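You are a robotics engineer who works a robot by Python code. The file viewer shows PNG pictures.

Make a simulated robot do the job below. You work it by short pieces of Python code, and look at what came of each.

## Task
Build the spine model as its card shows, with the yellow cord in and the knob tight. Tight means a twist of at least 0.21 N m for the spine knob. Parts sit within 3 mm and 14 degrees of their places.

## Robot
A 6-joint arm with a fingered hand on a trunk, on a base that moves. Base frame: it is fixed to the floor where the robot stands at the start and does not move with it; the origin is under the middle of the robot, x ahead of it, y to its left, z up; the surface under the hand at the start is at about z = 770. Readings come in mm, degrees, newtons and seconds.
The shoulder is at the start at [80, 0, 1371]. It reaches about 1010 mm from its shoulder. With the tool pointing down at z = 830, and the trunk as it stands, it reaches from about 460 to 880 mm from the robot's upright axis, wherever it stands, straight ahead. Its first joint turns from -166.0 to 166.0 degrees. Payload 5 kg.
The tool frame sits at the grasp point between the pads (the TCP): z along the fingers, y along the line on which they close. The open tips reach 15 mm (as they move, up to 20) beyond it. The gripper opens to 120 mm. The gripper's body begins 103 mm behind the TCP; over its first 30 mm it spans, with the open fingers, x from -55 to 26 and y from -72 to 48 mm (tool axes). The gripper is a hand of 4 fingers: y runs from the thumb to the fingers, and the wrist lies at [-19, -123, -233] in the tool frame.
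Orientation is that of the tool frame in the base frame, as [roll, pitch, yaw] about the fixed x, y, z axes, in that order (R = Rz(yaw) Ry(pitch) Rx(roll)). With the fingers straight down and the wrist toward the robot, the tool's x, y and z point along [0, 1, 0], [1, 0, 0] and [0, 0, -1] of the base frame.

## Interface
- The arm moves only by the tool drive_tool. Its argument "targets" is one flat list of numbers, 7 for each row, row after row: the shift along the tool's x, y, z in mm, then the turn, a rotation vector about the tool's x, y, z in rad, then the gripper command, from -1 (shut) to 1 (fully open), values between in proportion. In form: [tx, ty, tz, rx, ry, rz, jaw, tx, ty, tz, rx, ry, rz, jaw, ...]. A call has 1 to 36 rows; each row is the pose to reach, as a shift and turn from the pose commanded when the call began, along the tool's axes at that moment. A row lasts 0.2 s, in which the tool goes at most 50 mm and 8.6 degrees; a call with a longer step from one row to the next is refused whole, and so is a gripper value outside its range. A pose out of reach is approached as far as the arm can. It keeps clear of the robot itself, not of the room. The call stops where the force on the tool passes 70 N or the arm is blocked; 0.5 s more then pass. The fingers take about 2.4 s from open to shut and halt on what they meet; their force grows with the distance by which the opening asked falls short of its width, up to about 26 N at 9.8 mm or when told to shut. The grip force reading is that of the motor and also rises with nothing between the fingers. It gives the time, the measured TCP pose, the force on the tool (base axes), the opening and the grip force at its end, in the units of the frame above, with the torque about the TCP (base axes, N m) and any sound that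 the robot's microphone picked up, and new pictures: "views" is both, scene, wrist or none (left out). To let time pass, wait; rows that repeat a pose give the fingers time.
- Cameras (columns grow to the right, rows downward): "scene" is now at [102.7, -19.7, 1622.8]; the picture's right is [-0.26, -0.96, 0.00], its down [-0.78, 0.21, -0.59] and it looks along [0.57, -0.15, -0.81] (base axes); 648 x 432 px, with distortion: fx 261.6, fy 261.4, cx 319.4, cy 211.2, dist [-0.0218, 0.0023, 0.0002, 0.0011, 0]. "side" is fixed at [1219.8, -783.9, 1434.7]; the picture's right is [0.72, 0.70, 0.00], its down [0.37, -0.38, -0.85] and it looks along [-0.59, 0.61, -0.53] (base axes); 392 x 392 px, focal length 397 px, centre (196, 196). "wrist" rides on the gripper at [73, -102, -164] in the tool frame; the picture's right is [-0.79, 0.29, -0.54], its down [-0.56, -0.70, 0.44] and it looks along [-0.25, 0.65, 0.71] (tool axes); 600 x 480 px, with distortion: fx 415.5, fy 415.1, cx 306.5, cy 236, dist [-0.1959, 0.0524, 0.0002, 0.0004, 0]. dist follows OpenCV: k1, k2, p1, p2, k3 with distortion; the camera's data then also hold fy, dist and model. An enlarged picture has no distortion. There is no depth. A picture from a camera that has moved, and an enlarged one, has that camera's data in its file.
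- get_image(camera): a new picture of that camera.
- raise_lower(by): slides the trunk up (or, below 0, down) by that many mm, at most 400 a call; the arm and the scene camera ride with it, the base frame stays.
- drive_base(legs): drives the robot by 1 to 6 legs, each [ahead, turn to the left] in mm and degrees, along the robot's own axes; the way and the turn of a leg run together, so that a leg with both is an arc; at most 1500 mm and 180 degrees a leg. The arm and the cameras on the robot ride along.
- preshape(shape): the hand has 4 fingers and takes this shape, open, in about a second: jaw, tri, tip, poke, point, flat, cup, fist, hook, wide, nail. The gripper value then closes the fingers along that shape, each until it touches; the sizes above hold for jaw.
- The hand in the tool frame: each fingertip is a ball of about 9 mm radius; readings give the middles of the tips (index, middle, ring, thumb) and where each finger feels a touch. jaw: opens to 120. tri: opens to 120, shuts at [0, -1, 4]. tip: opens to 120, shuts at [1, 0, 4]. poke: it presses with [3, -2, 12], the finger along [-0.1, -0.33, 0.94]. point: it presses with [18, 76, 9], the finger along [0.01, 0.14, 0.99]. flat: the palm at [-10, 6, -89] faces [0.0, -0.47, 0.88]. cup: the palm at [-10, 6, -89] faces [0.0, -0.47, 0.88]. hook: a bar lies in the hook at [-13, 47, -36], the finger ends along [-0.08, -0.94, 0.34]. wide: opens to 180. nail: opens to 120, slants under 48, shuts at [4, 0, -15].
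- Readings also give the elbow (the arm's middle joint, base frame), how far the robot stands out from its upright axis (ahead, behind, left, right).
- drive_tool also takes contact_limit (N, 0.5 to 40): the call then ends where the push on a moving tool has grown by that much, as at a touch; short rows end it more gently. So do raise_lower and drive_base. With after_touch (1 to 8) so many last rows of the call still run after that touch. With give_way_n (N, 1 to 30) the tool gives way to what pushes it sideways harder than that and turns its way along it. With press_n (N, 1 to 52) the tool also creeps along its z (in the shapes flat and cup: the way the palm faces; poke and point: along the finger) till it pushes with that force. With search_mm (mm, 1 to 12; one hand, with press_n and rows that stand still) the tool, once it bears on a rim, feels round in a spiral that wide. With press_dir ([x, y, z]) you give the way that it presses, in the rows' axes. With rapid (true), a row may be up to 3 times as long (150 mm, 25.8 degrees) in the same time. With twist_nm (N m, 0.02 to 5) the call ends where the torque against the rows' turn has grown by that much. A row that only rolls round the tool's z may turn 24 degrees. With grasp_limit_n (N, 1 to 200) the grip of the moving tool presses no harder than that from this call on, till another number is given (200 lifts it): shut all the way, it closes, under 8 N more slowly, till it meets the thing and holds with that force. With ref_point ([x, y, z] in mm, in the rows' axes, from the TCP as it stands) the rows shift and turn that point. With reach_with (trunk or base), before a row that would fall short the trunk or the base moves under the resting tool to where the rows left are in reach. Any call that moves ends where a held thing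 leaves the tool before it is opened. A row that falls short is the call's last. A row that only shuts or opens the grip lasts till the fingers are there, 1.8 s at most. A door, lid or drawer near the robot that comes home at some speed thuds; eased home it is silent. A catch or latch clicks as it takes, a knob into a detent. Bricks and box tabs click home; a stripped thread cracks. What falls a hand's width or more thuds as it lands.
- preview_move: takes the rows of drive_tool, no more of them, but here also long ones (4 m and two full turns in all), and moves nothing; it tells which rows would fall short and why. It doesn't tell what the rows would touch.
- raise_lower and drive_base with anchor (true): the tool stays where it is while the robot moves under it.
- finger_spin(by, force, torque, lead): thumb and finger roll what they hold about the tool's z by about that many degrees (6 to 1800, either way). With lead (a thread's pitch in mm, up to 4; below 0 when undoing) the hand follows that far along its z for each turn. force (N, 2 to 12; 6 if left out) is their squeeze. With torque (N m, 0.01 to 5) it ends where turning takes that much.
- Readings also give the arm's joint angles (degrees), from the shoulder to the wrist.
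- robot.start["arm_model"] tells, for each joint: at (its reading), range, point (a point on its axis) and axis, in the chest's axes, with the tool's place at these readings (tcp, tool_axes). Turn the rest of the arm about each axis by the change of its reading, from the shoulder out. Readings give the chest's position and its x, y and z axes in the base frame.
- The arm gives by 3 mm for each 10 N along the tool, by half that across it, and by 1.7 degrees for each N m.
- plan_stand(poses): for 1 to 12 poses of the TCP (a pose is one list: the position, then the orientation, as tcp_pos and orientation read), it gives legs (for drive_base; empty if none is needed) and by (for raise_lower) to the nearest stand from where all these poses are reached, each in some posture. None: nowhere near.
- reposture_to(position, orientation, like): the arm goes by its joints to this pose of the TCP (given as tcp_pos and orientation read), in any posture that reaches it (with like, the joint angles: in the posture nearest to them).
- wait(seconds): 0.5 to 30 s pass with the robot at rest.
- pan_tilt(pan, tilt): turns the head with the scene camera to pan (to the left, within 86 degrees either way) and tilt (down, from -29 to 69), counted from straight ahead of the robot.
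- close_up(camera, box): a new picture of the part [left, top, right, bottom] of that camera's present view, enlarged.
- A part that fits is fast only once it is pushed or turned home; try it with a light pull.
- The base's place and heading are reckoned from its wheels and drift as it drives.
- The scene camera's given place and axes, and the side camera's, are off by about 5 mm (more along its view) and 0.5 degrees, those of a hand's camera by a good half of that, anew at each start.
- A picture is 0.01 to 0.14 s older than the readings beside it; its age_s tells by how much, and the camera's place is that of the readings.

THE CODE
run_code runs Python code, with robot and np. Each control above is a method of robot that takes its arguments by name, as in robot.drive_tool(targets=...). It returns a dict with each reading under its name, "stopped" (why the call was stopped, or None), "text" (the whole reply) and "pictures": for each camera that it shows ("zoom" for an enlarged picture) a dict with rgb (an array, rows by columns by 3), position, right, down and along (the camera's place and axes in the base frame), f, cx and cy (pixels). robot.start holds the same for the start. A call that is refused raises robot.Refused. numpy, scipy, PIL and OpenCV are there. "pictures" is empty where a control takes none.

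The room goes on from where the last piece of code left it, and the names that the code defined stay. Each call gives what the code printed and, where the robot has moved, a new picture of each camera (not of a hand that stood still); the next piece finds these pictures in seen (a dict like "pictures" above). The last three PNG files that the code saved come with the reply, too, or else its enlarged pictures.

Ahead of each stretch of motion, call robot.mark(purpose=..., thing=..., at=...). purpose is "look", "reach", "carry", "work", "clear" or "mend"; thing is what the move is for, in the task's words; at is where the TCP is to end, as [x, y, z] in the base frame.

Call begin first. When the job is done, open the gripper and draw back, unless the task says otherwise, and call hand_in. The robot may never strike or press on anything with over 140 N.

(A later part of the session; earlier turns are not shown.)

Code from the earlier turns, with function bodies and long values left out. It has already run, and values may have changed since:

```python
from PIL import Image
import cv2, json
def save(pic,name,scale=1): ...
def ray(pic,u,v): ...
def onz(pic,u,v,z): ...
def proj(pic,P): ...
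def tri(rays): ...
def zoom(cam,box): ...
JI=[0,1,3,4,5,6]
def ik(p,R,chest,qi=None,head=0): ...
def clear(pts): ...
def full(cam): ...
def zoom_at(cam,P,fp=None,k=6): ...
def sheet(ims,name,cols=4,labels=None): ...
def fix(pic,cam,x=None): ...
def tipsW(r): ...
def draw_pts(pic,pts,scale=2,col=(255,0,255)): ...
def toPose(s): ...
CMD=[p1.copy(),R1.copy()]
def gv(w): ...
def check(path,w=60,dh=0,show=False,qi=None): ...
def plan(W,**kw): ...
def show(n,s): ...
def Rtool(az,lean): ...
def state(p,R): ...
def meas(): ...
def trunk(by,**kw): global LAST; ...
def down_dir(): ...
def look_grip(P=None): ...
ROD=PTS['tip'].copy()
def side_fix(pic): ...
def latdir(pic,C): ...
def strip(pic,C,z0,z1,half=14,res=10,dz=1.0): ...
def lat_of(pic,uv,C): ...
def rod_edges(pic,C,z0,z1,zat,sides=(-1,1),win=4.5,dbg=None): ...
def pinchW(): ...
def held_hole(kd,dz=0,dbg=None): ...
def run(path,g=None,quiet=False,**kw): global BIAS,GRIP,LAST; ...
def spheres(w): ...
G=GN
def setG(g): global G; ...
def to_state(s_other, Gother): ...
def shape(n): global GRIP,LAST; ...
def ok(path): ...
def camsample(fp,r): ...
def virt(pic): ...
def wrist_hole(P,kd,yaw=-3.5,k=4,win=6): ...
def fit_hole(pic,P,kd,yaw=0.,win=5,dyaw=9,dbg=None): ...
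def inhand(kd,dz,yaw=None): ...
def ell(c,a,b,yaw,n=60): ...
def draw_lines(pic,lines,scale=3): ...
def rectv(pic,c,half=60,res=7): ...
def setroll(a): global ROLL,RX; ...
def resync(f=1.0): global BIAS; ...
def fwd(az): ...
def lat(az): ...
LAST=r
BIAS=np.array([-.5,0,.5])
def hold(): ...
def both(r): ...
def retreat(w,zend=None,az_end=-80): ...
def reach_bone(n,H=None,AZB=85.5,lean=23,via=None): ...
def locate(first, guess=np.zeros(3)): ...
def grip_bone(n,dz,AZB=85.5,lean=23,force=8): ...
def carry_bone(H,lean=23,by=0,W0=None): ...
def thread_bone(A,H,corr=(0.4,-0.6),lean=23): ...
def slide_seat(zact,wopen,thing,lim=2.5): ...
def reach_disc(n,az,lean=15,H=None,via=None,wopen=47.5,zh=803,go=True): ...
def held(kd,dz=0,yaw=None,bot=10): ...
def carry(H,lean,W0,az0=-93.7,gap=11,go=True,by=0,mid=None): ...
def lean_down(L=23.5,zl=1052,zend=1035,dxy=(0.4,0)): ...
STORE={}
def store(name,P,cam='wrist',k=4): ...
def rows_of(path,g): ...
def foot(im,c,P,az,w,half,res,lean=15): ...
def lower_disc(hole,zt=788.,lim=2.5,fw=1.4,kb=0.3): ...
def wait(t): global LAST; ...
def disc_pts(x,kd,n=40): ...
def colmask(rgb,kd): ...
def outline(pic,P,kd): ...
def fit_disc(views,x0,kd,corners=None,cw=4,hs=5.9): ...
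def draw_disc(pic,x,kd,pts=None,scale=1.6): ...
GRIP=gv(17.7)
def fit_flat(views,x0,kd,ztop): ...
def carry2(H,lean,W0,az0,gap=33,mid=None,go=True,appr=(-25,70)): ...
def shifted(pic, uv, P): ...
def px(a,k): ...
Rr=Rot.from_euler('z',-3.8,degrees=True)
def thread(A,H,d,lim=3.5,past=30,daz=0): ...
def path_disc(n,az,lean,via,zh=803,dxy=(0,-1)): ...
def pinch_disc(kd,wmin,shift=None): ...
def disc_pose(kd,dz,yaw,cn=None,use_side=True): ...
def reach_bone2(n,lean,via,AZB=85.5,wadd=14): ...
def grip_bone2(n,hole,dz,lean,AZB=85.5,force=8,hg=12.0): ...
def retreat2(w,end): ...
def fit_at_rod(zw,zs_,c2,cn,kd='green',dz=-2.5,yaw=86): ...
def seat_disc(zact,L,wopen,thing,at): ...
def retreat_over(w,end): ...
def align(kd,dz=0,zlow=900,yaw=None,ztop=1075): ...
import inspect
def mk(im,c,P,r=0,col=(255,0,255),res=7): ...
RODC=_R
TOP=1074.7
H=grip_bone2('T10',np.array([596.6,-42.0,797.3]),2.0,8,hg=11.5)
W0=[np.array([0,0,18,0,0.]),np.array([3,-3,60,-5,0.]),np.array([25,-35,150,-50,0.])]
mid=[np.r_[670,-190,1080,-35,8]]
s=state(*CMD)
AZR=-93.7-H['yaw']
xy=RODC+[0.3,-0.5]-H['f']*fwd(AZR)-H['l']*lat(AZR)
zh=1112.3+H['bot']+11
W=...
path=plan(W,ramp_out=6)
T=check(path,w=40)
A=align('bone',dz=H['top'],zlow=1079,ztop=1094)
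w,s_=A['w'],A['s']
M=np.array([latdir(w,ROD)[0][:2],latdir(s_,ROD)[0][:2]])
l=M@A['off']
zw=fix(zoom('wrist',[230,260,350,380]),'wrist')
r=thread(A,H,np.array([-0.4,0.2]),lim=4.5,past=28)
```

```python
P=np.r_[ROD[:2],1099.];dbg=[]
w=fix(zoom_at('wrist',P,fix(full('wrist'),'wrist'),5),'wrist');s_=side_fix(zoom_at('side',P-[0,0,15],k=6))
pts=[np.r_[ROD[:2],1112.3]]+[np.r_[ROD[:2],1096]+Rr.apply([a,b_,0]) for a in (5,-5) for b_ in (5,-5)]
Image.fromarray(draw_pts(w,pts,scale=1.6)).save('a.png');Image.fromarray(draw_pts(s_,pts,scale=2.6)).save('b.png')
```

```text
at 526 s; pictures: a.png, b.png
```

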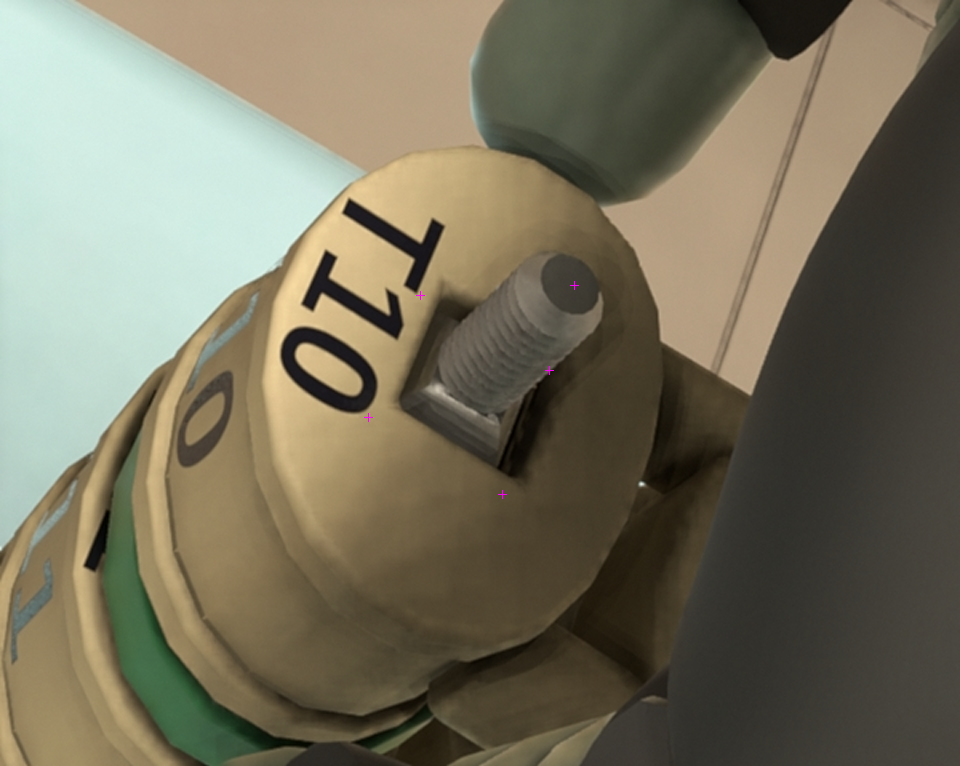

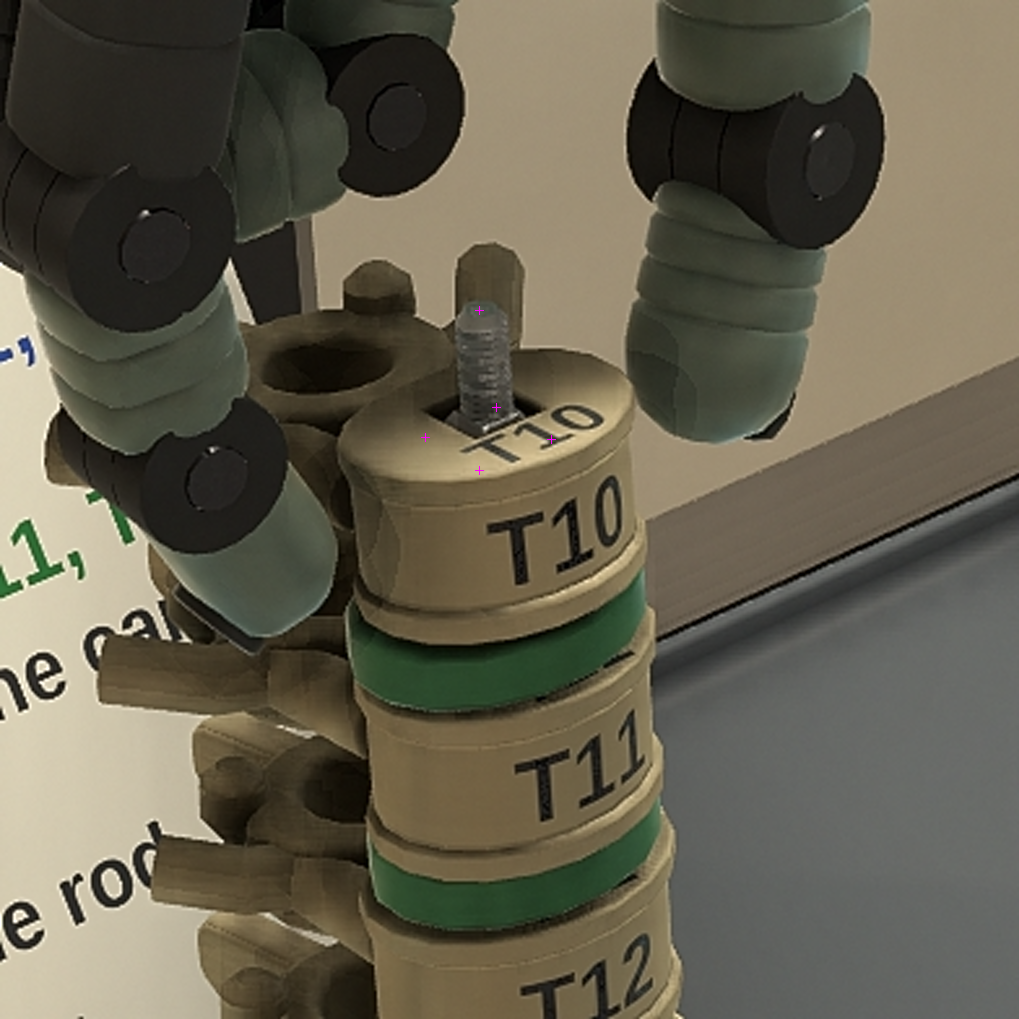

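```python
TOP=1099.2
print({k:(v if isinstance(v,np.ndarray) else None) for k,v in STORE.items()})
B0=np.array([837,-168,793.]);E0=np.array([858,130,793.])
store('bead_sc',B0,'scene',6);store('end_sc',E0,'scene',6);store('bead_s2',B0,'side',6);store('end_s2',E0,'side',6)
def crop(pic,P,half=22,out=400):
    uv=proj(pic,P)[0];sc=pic['f']/np.linalg.norm(P-pic['position']);k=out/(2*half*sc)
    M=np.array([[k,0,out/2-k*uv[0]],[0,k,out/2-k*uv[1]]]);q=dict(pic);q['rgb']=cv2.warpAffine(pic['rgb'],M,(out,out),flags=cv2.INTER_CUBIC)
    q['f']=pic['f']*k;q['cx']=k*pic['cx']+M[0,2];q['cy']=k*pic['cy']+M[1,2];q.pop('fy',None);return q
nb=['bead_wA','bead_wC','bead_wF','bead_sc','bead_s2'];ne=['end_wA','cordend_w','end_wF','end_sc','end_s2']
CB={n:crop(STORE[n],B0,28) for n in nb if STORE.get(n) is not None};CE={n:crop(STORE[n],E0,28) for n in ne if STORE.get(n) is not None}
sheet([c['rgb'] for c in CB.values()],'a.png',3,list(CB));sheet([c['rgb'] for c in CE.values()],'b.png',3,list(CE))
```

```text
{'cordend_w': None, 'cordend_w_shift': array([-0.03, -2.45, -1.78]), 'bead_wA': None, 'bead_s': None, 'crad1_wA': None, 'crad1_s': None, 'crad2_wA': None, 'crad2_s': None, 'end_wA': None, 'end_s': None, 'L1_wA': None, 'L1_s': None, 'knob_wB': None, 'b2_wB': None, 'g1_wB': None, 'shiftB': array([ 1.27, -4.21, -1.39]), 'bead_wC': None, 'crad1_wC': None, 'shiftC': array([ 2.48, -0.76, -2.18]), 'knob_wD': None, 'shiftD': array([ 2.98, -4.32, -0.66]), 'cord_wE': None, 'shiftE': array([ 1.32, -1.26, -1.37]), 'bead_wF': None, 'crad1_wF': None, 'crad2_wF': None, 'end_wF': None, 'shiftF': array([0., 0., 0.]), 'knob_wG': None, 'shiftG': array([-2.19, -1.39,  2.13])}
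at 526 s; pictures: a.png, b.png
```

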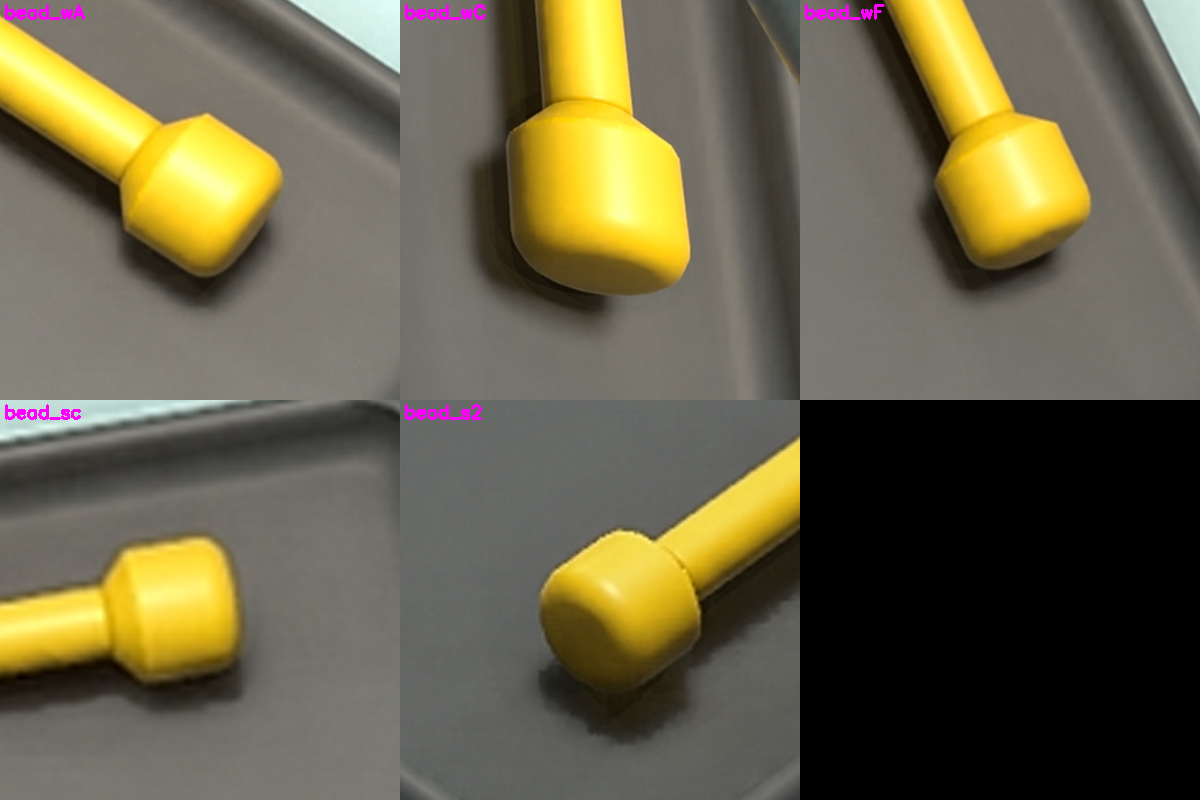

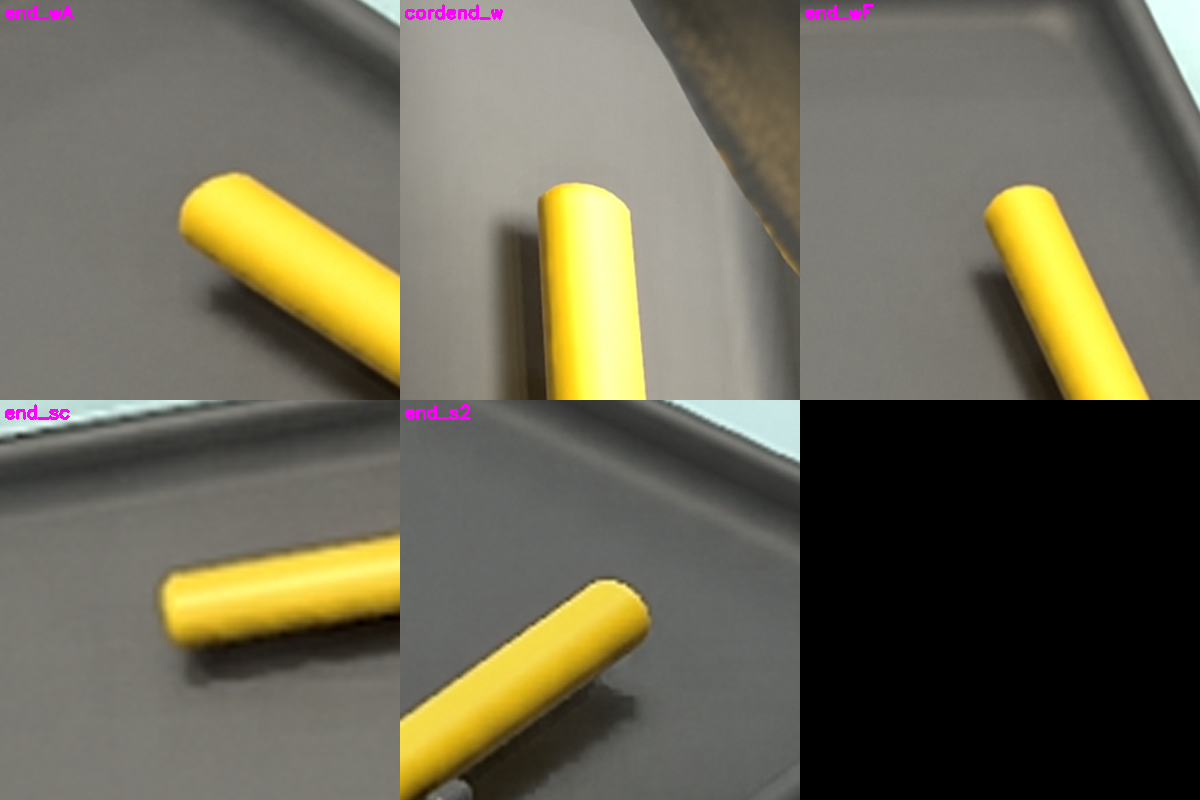

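```python
ub={'bead_wA':(207,197),'bead_wC':(200,205),'bead_wF':(214,195),'bead_sc':(188,208),'bead_s2':(218,211)}
ue={'end_wA':(218,205),'cordend_w':(186,212),'end_wF':(222,210),'end_sc':(176,208),'end_s2':(220,205)}
shf={'bead_wC':STORE['shiftC'],'cordend_w':STORE['cordend_w_shift']}
def rays_(C,U): 
    o=[]
    for n in U:
        a,d=ray(C[n],*U[n]);o.append((a+shf.get(n,0),d))
    return o
BEAD,e1=tri(rays_(CB,ub));END,e2=tri(rays_(CE,ue));print(BEAD,np.round(e1,1),END,np.round(e2,1),np.linalg.norm(END-BEAD),np.degrees(np.arctan2(*(END-BEAD)[[1,0]])))
ims=[]
for n in ('bead_wF','bead_sc','bead_s2'):
    ims.append(rectv(STORE[n],np.r_[BEAD[:2],785],half=50,res=4))
sheet(ims,'a.png',3)
sheet([draw_pts(CB[n],[BEAD],1) for n in CB],'b.png',3)
```

```text
[ 839.3  -167.71  790.83] [0.5 1.5 1.1 1.9 1.2] [860.04 130.81 790.  ] [0.4 4.5 2.  2.9 2.4] 299.2460885942064 86.0260852449105
at 526 s; pictures: a.png, b.png
```

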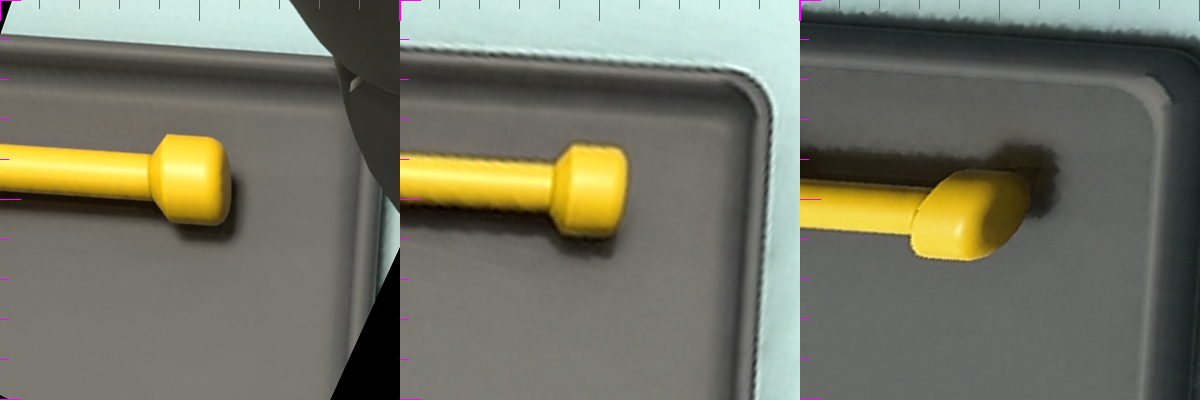

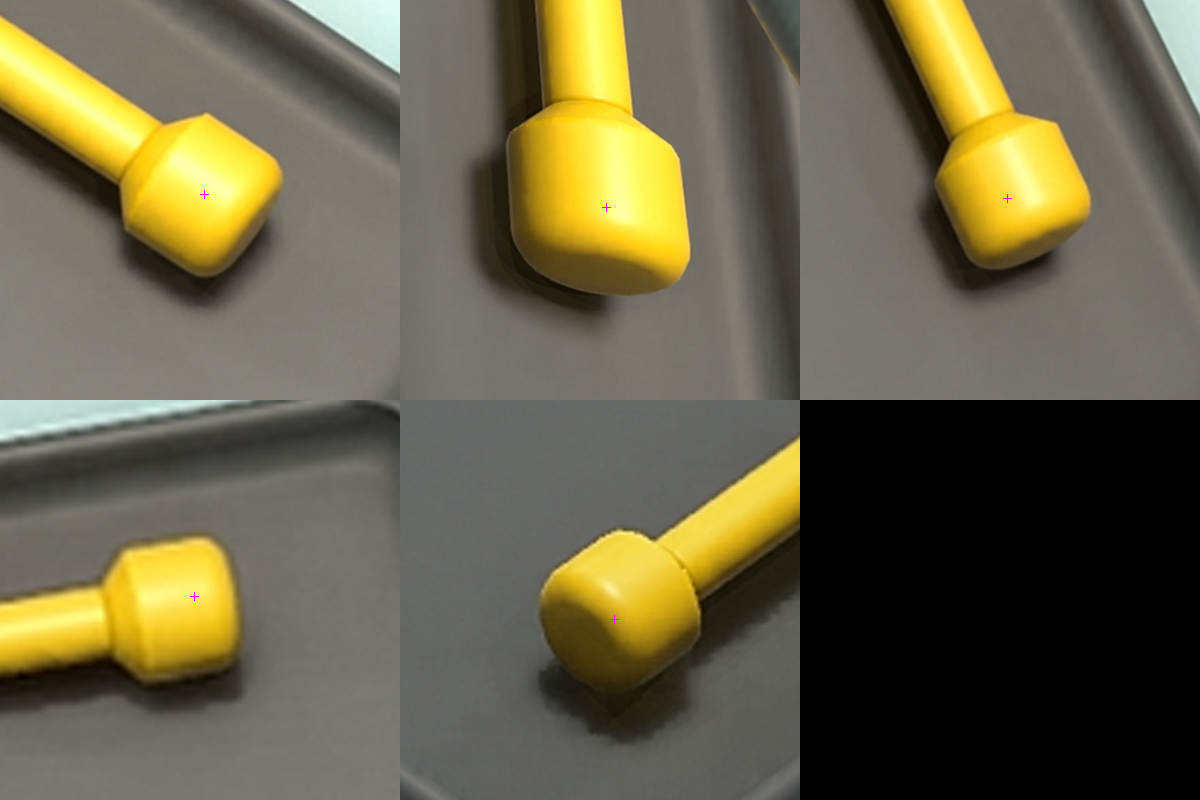

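```python
CAN=np.r_[ROD[:2]+Rr.apply([-30.7,0,0])[:2],1094.]
print(CAN)
chest0=np.array(LAST['chest position'],float)
def feas2(s,hs=range(1300,1621,40),seeds=None):
    out=[]
    for h in hs:
        best=None
        for sd in seeds or ([20,20,0,70,30,-60,-30],[20,20,0,70,-60,-60,60],[20,40,0,90,0,-20,-60],[20,20,0,70,90,-60,-120]):
            q,e,pts=ik(*toPose(np.array(s,float)),np.array([chest0[0],chest0[1],h]),qi=np.array(sd,float))
            if e<0.1 and q[5]<0: best=(h,q[JI].round(0),int(pts[3][0]-chest0[0]),int(clear(pts)));break
        if best: out.append(best)
    return out
for n,s in (('pick',np.r_[BEAD[:2],792,-4,12]),('ladder top',[858,120,1085,-4,-78]),('over canal 45',np.r_[CAN[:2],1415,45,-78]),('over canal 20',np.r_[CAN[:2],1415,20,-78]),('down 45',np.r_[CAN[:2],1108,45,-78])):
    print(n)
    for o_ in feas2(s): print('   ',*o_)
```

```text
[ 720.72 -403.47 1094.  ]
pick
    1300 [ 24.  28.  78.  22. -72. -16.] 288 107
    1340 [ 24.  28.  72.  23. -66. -18.] 284 111
    1380 [ 24.  28.  65.  25. -60. -21.] 284 116
    1420 [ 24.  29.  57.  27. -54. -25.] 289 121
    1460 [ 24.  31.  46.  30. -46. -31.] 301 131
    1500 [ 24.  37.  28.  38. -36. -41.] 330 153
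ladder top
    1300 [-32.  48.  64. -80. -91. -15.] 358 390
    1340 [-32.  47.  60. -80. -90. -10.] 352 401
    1380 [-32.  46.  56. -80. -89.  -4.] 348 413
    1420 [-32.  45.  49. -80. -88.   2.] 347 429
    1460 [-32.  46.  41. -81. -87.  10.] 351 450
    1500 [-32.  50.  26. -82. -85.  20.] 365 485
over canal 45
    1300 [ 50.  62. 114.  44. -97. -85.] 324 112
    1340 [ 50.  57. 117.  44. -95. -87.] 313 119
    1380 [ 50.  51. 119.  44. -92. -89.] 300 129
    1420 [ 50.  46. 120.  44. -89. -92.] 284 143
    1460 [ 50.  40. 121.  44. -86. -96.] 268 163
    1500 [ 50.  35. 121.  44. -82. -99.] 250 189
    1540 [  50.   30.  120.   45.  -78. -103.] 232 219
    1580 [  50.   25.  119.   46.  -74. -107.] 215 253
    1620 [  50.   21.  117.   47.  -70. -112.] 198 289
over canal 20
    1300 [  35.   62.  119.    5. -100.  -82.] 388 115
    1340 [ 35.  56. 122.   5. -97. -83.] 373 117
    1380 [ 35.  50. 124.   5. -94. -83.] 355 124
    1420 [ 35.  44. 126.   5. -89. -83.] 334 139
    1460 [ 35.  38. 126.   5. -84. -84.] 311 160
    1500 [ 35.  33. 126.   5. -79. -84.] 286 188
    1540 [ 35.  27. 126.   5. -73. -85.] 261 221
    1580 [ 35.  23. 124.   5. -66. -85.] 236 257
    1620 [ 35.  18. 122.   5. -60. -86.] 213 295
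down 45
    1300 [  50.   23.  118.   47.  -71. -111.] 203 69
    1340 [  50.   19.  115.   49.  -67. -116.] 188 82
    1380 [  50.   16.  112.   51.  -63. -121.] 174 94
    1420 [  50.   13.  108.   54.  -59. -127.] 162 107
    1460 [  50.   11.  104.   57.  -55. -133.] 153 118
    1500 [  50.    9.   99.   61.  -52. -140.] 147 128
    1540 [  50.    9.   93.   66.  -49. -147.] 143 135
    1580 [  50.    8.   87.   72.  -47. -156.] 142 139
    1620 [  50.    9.   80.   78.  -45. -165.] 144 139
at 526 s; pictures: none, as the robot has not moved
```

```python
s=state(*CMD);dh=1462-LAST['chest position'][2]
e=np.r_[BEAD[:2]+[-1.5,0],816-dh,-4,12]
path=plan([s+[0,0,25,0,0],s+[0,2,62,2,1],np.r_[765,-330,1165,-70,10],np.r_[815,-190,1060,-25,12],e+[0,0,50,0,0],e],ramp_out=4)
T=check(path,w=48);print(T[:,5].round(0));assert ok(path)
robot.mark(purpose='clear',thing='bone T10',at=[760.,-350.,1150.])
k=6
r=run(path[:len(path)],np.r_[np.full(k,GRIP),np.linspace(GRIP,gv(31),len(path)-k)]) if False else None
print(len(path),[np.round(p+R@G) for p,R in path[:8]])
```

```text
rows 17 ikerr 0.0 j4min 53 j6min -94 armaxis-card 173 hand-card 187 hand-rod 9 lowest 877
[  9.  18.  25.  33.  46.  64.  70.  82.  99. 113. 125. 140. 140. 130. 122. 119. 119.]
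17 [array([ 751., -404., 1100.]), array([ 751., -402., 1122.]), array([ 754., -388., 1147.]), array([ 759., -362., 1155.]), array([ 766., -337., 1152.]), array([ 773., -312., 1142.]), array([ 781., -288., 1129.]), array([ 789., -265., 1112.])]
at 526 s; pictures: scene, wrist, side
```

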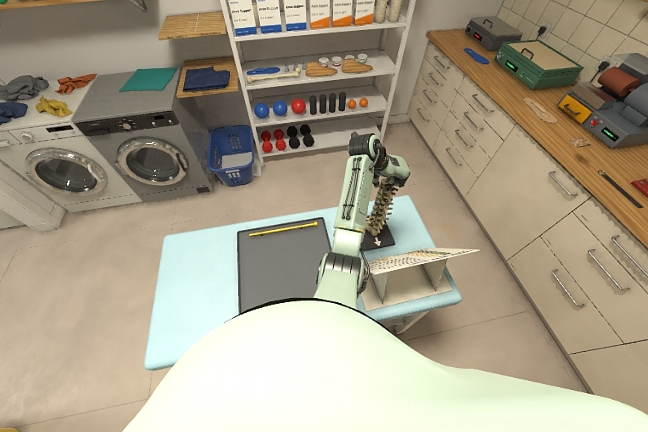

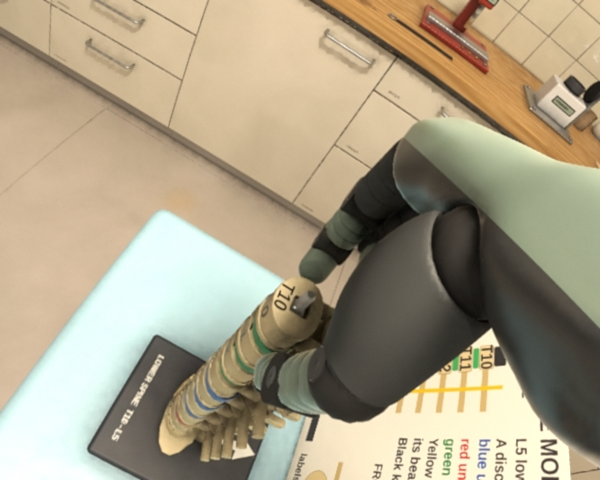

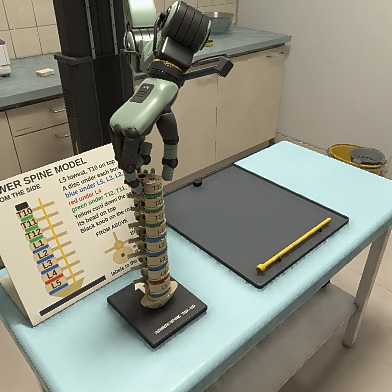

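```python
robot.mark(purpose='reach',thing='yellow cord',at=[float(BEAD[0]),float(BEAD[1]),796.])
r=run(path,np.r_[np.full(k,GRIP),np.linspace(GRIP,gv(30),len(path)-k)])
r=trunk(dh)
zw=virt(zoom('wrist',[220,250,370,400]));zs_=side_fix(zoom_at('side',BEAD+[0,0,10],k=6));zc=fix(zoom_at('scene',np.r_[CAN[:2],1030],k=6),'scene')
save(zw,'a.png',1.5);save(zs_,'b.png',2.2);save(zc,'c.png',1.6);print(BIAS)
```

```text
t 530.1 stopped None | pinch [ 837.8  -168.31  891.03   -3.78   12.3 ] | err [ 0.   -0.61  3.33] [0.31 0.08 0.22] | F [0.2, 0.2, -0.2] T [0.0, 0.01, -0.01] | w 31.2 0.1 | tips [1.2, 25.0, 5.0] [0.2, -25.3, 3.9] | h 1533.7 q [ 24.  29.   0.  54.  28. -51. -27.]
t 531.5 stopped None | pinch [ 837.1  -168.41  819.13   -3.88   12.2 ] | err [-0.7  -0.71  1.43] [0.21 0.08 0.12] | F [-0.4, 1.0, -0.4] T [-0.02, 0.0, 0.01] | w 31.2 0.0 | tips [1.2, 25.0, 5.0] [0.2, -25.3, 3.9] | h 1463.7 q [ 24.  29.   0.  54.  28. -51. -27.]
[-0.26 -0.55  2.99]
at 532 s; pictures: scene, wrist, side, a.png, b.png, c.png
```

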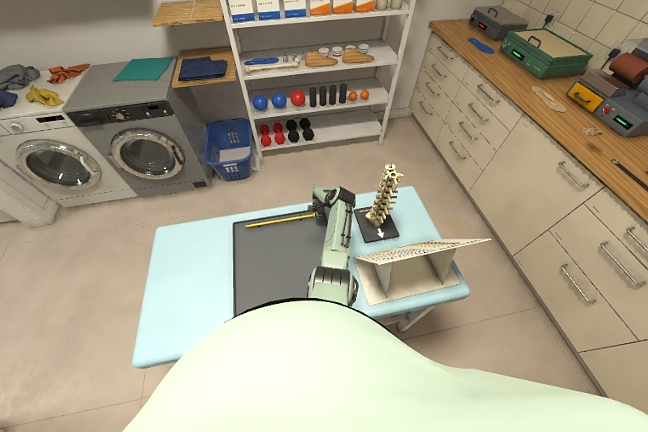

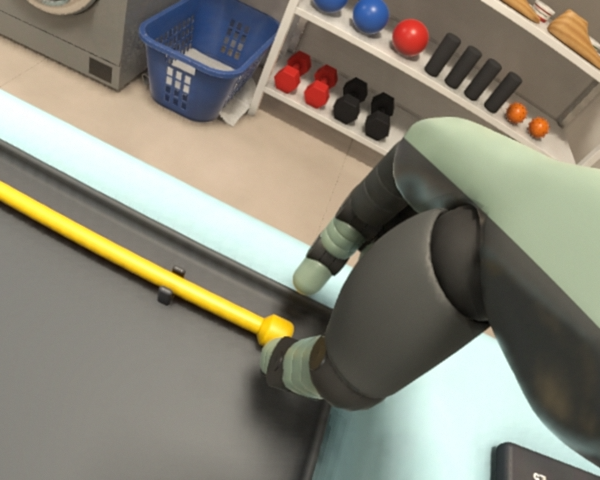

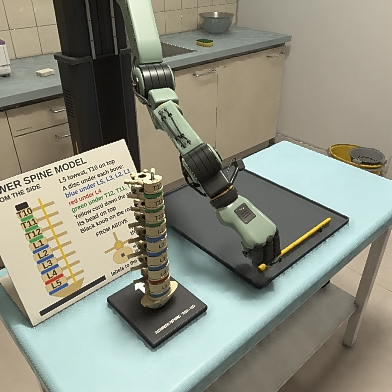

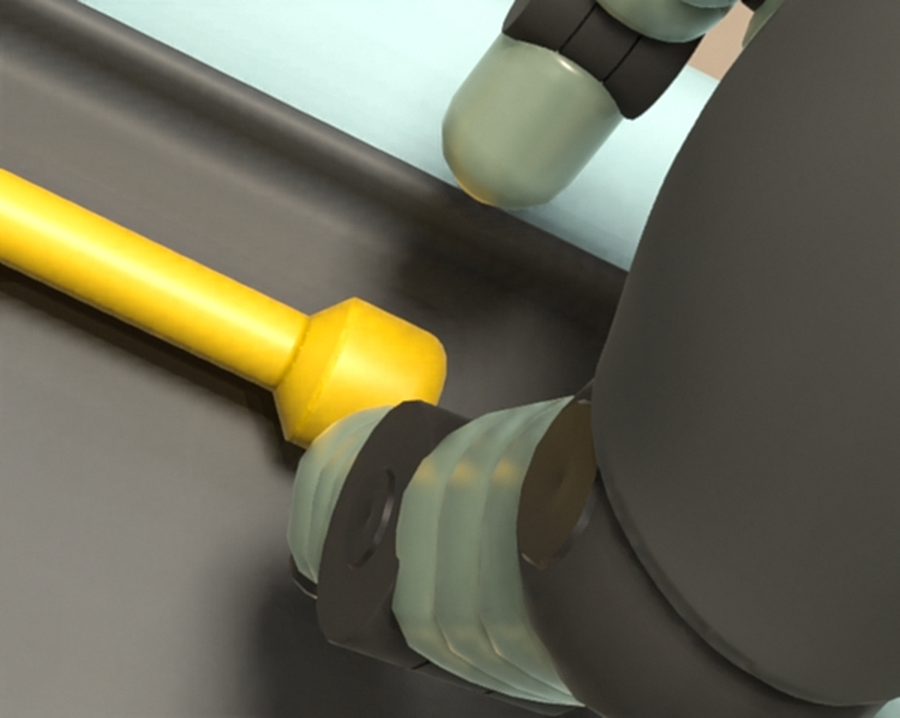

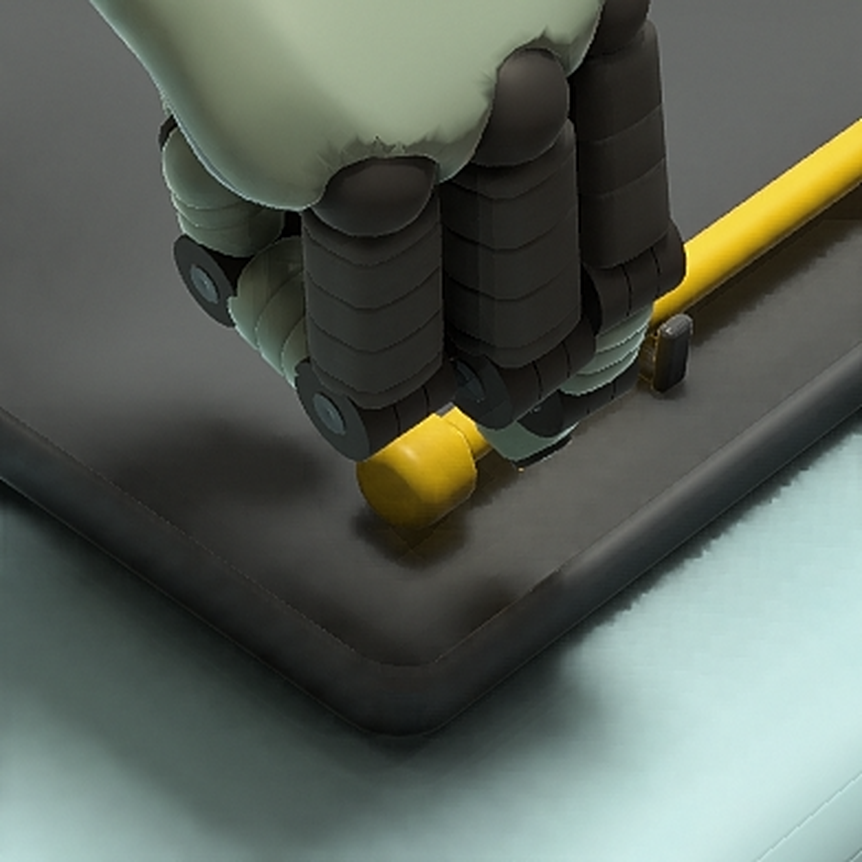

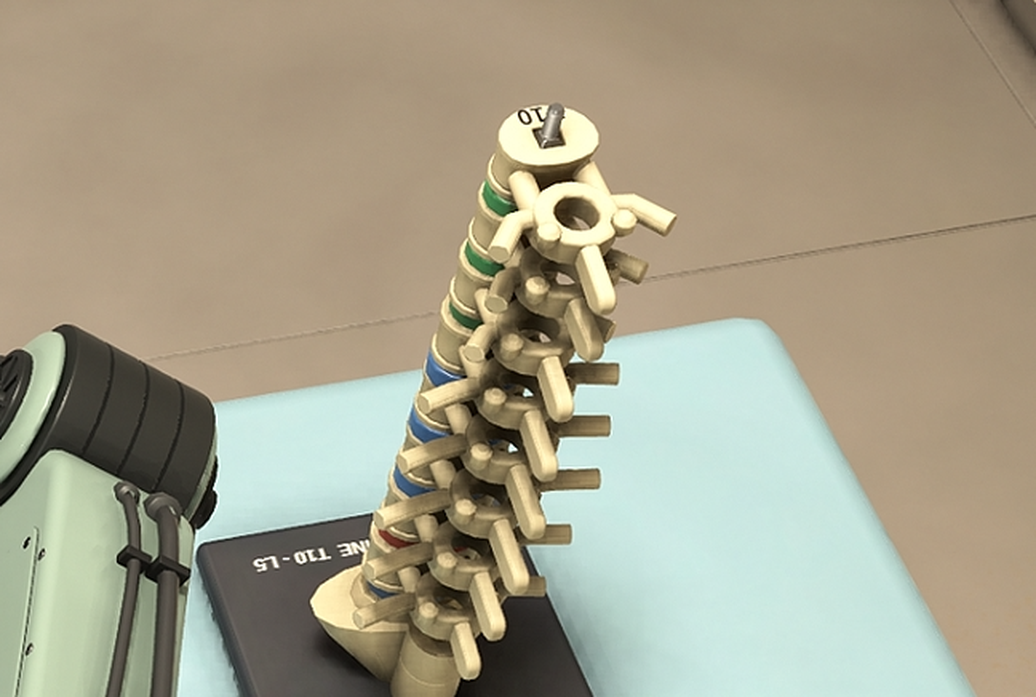

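```python
zc0=zc
zs1=side_fix(zoom_at('side',np.r_[CAN[:2],1060],k=6))
# anchor both cameras on the stud tip
print(proj(zc,ROD)*1.6,proj(zs1,ROD)*2.4)
mk_=[(551,234),(535,288),(513,345),(493,397),(480,453),(463,507),(447,562),(427,608)]
M0=np.r_[CAN[:2]+Rr.apply([-5,13,0])[:2],0]
for u in mk_: print(np.round(lat_of(zc,px(u,1.6),M0),1))
def circ(C,r,n=24): t=np.linspace(0,2*np.pi,n,endpoint=False);return [C+r*np.array([np.cos(a),np.sin(a),0]) for a in t]
def dots(pic,pts,scale,col=(255,0,255)):
    im=cv2.resize(pic['rgb'],None,fx=scale,fy=scale,interpolation=cv2.INTER_CUBIC)
    for uv in proj(pic,np.array(pts)): cv2.circle(im,tuple(int(round(a*16)) for a in (uv+.5)*scale-.5),16,col,-1,cv2.LINE_AA,4)
    return im
pts=circ(CAN,7)+[ROD]+[np.r_[CAN[:2],z] for z in range(790,1094,6)]
Image.fromarray(dots(zc,pts,2.6)[100:,700:1250]).save('a.png');Image.fromarray(dots(zs1,pts,2.4)).save('b.png')
zs2=side_fix(zoom_at('side',np.r_[CAN[:2],890],k=4));Image.fromarray(dots(zs2,pts,2.4)).save('c.png')
```

```text
[[555.85 108.14]] [[578.49 209.91]]
[   2.5 1091. ]
[   2.9 1063.7]
[   1.5 1032.5]
[   0.3 1002.4]
[  1.9 969.5]
[  1.9 935.2]
[  2.3 898.4]
[  0.2 864.4]
at 532 s; pictures: a.png, b.png, c.png
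```

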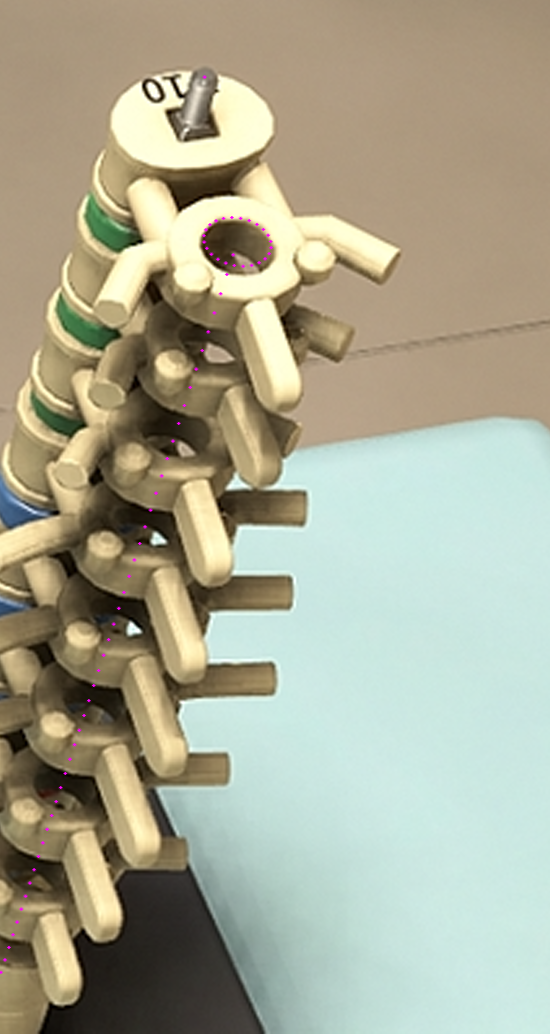

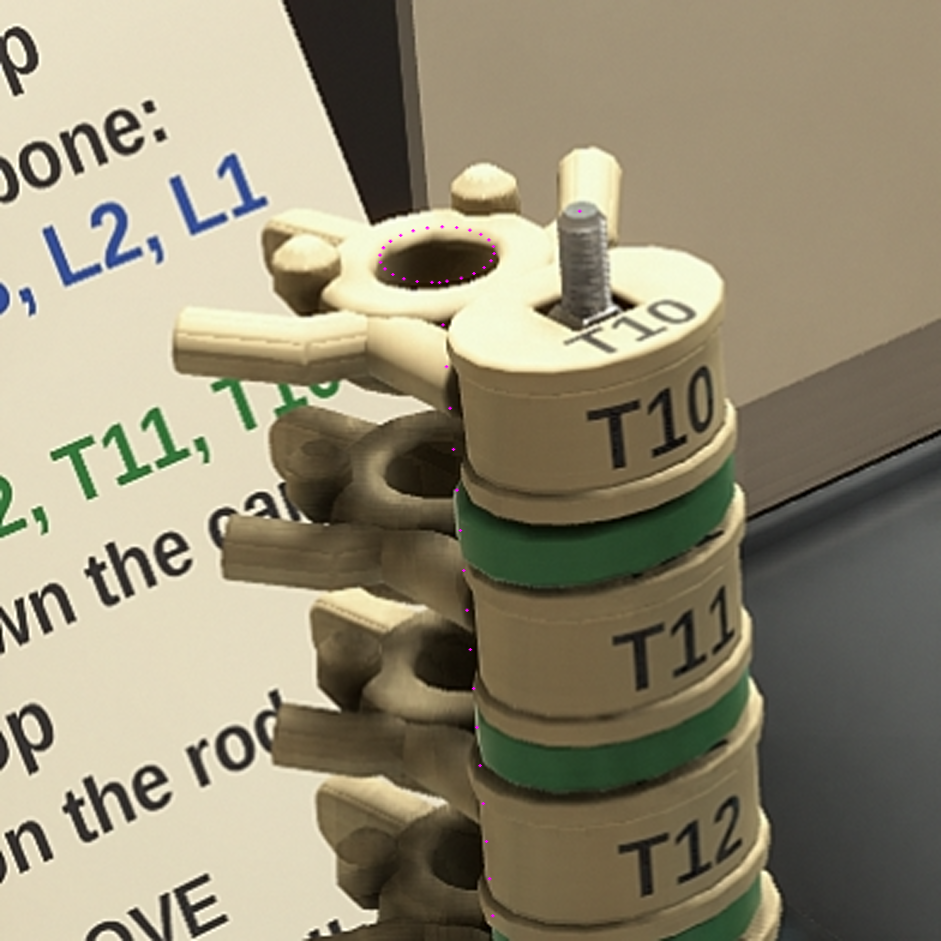

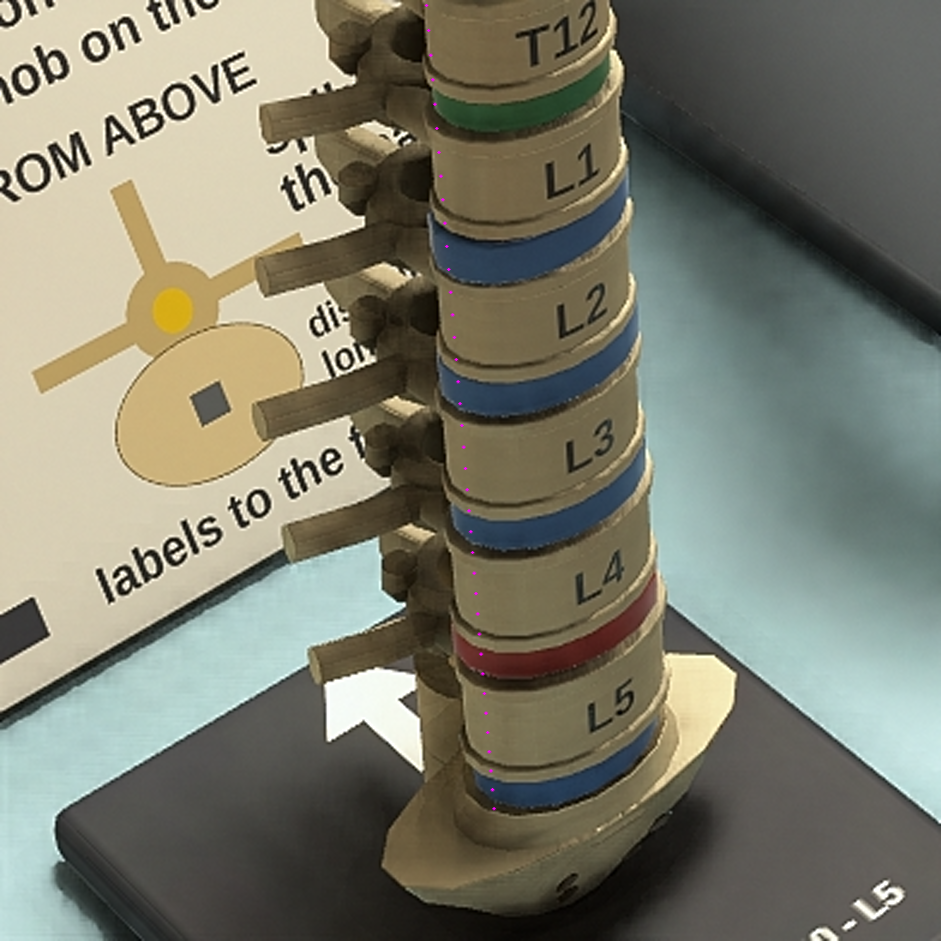

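```python
ax=(END-BEAD)/np.linalg.norm(END-BEAD)
for z in (787.5,788.5,789.5):
    c=onz(zw,*px((321,369),1.5),z);print(c,c-6.5*ax)
def cord_pts(B,ax,n=24):
    u=np.cross(ax,[1,0,0.]);u/=np.linalg.norm(u);v=np.cross(ax,u);t=np.linspace(0,2*np.pi,n,endpoint=False)
    return [B+a*ax+r_*(np.cos(k)*u+np.sin(k)*v) for a,r_ in ((6.5,10),(-4,10),(-6.5,7.5),(11,5),(30,5),(50,5)) for k in t]
Bc=onz(zw,*px((321,369),1.5),788.5)-6.5*ax
Image.fromarray(dots(zw,cord_pts(Bc,ax),1.5)).save('a.png');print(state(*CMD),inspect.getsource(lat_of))
```

```text
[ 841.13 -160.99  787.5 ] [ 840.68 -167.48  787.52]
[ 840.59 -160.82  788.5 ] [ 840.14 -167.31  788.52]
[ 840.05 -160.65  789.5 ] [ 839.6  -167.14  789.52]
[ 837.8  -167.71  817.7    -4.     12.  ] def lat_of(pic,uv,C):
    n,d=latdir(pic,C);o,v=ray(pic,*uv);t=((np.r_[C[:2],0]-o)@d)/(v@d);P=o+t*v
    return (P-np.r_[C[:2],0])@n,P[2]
at 532 s; pictures: a.png
```

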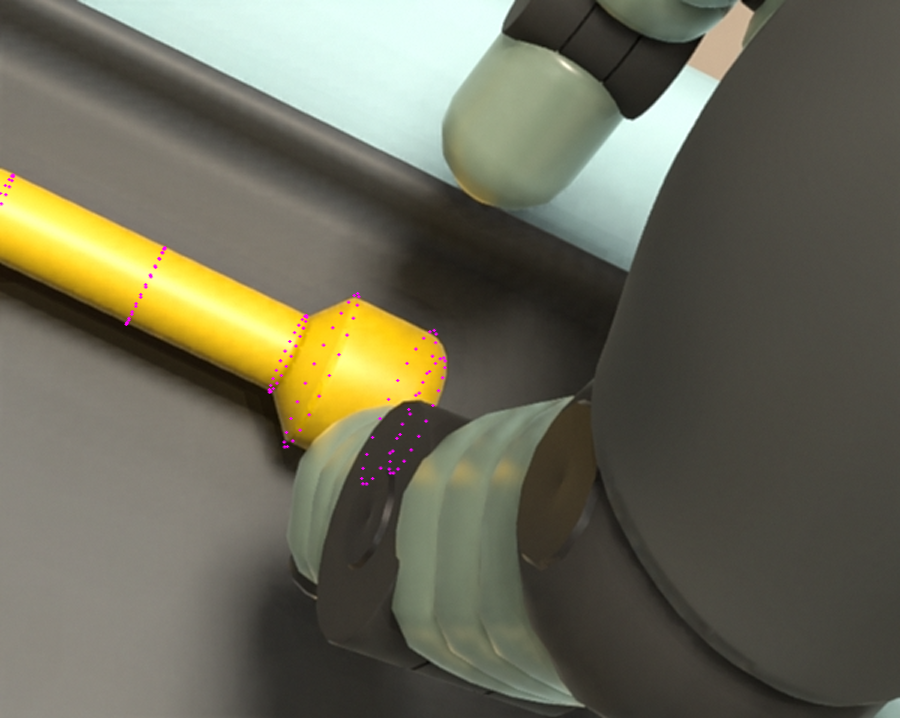

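```python
s=state(*CMD);xy=Bc[:2]+0.7*ax[:2]+[-1.3,0]
P=[toPose(np.r_[0.4*s[:2]+0.6*xy,s[2]-4,-4,12])]+[toPose(np.r_[xy,z,-4,12]) for z in (808,803,798,794,791,789)]
r=run(P,gv(26.5),contact_limit=2.5);print(r.get('touch'),tipsW(r)[[0,3]])
save(virt(zoom('wrist',[220,250,370,400])),'a.png',1.5);save(zoom_at('side',BEAD+[0,0,10],k=6),'b.png',2.2)
zw=virt(zoom('wrist',[220,250,370,400]));Image.fromarray(dots(zw,cord_pts(Bc,ax),1.5)).save('a.png')
```

```text
t 533.4 stopped None | pinch [ 837.7  -166.11  790.83   -3.88   12.3 ] | err [-1.18  0.48  1.83] [0.31 0.08 0.12] | F [0.6, -0.1, -0.5] T [0.02, 0.02, -0.03] | w 25.3 0.0 | tips [0.7, 22.1, 4.9] [-0.3, -24.0, 2.7] | h 1463.7 q [ 24.  31.   0.  45.  31. -45. -31.]
None [[ 860.59 -167.23  790.7 ]
 [ 814.48 -165.24  791.3 ]]
at 533 s; pictures: scene, wrist, side, b.png, a.png
```

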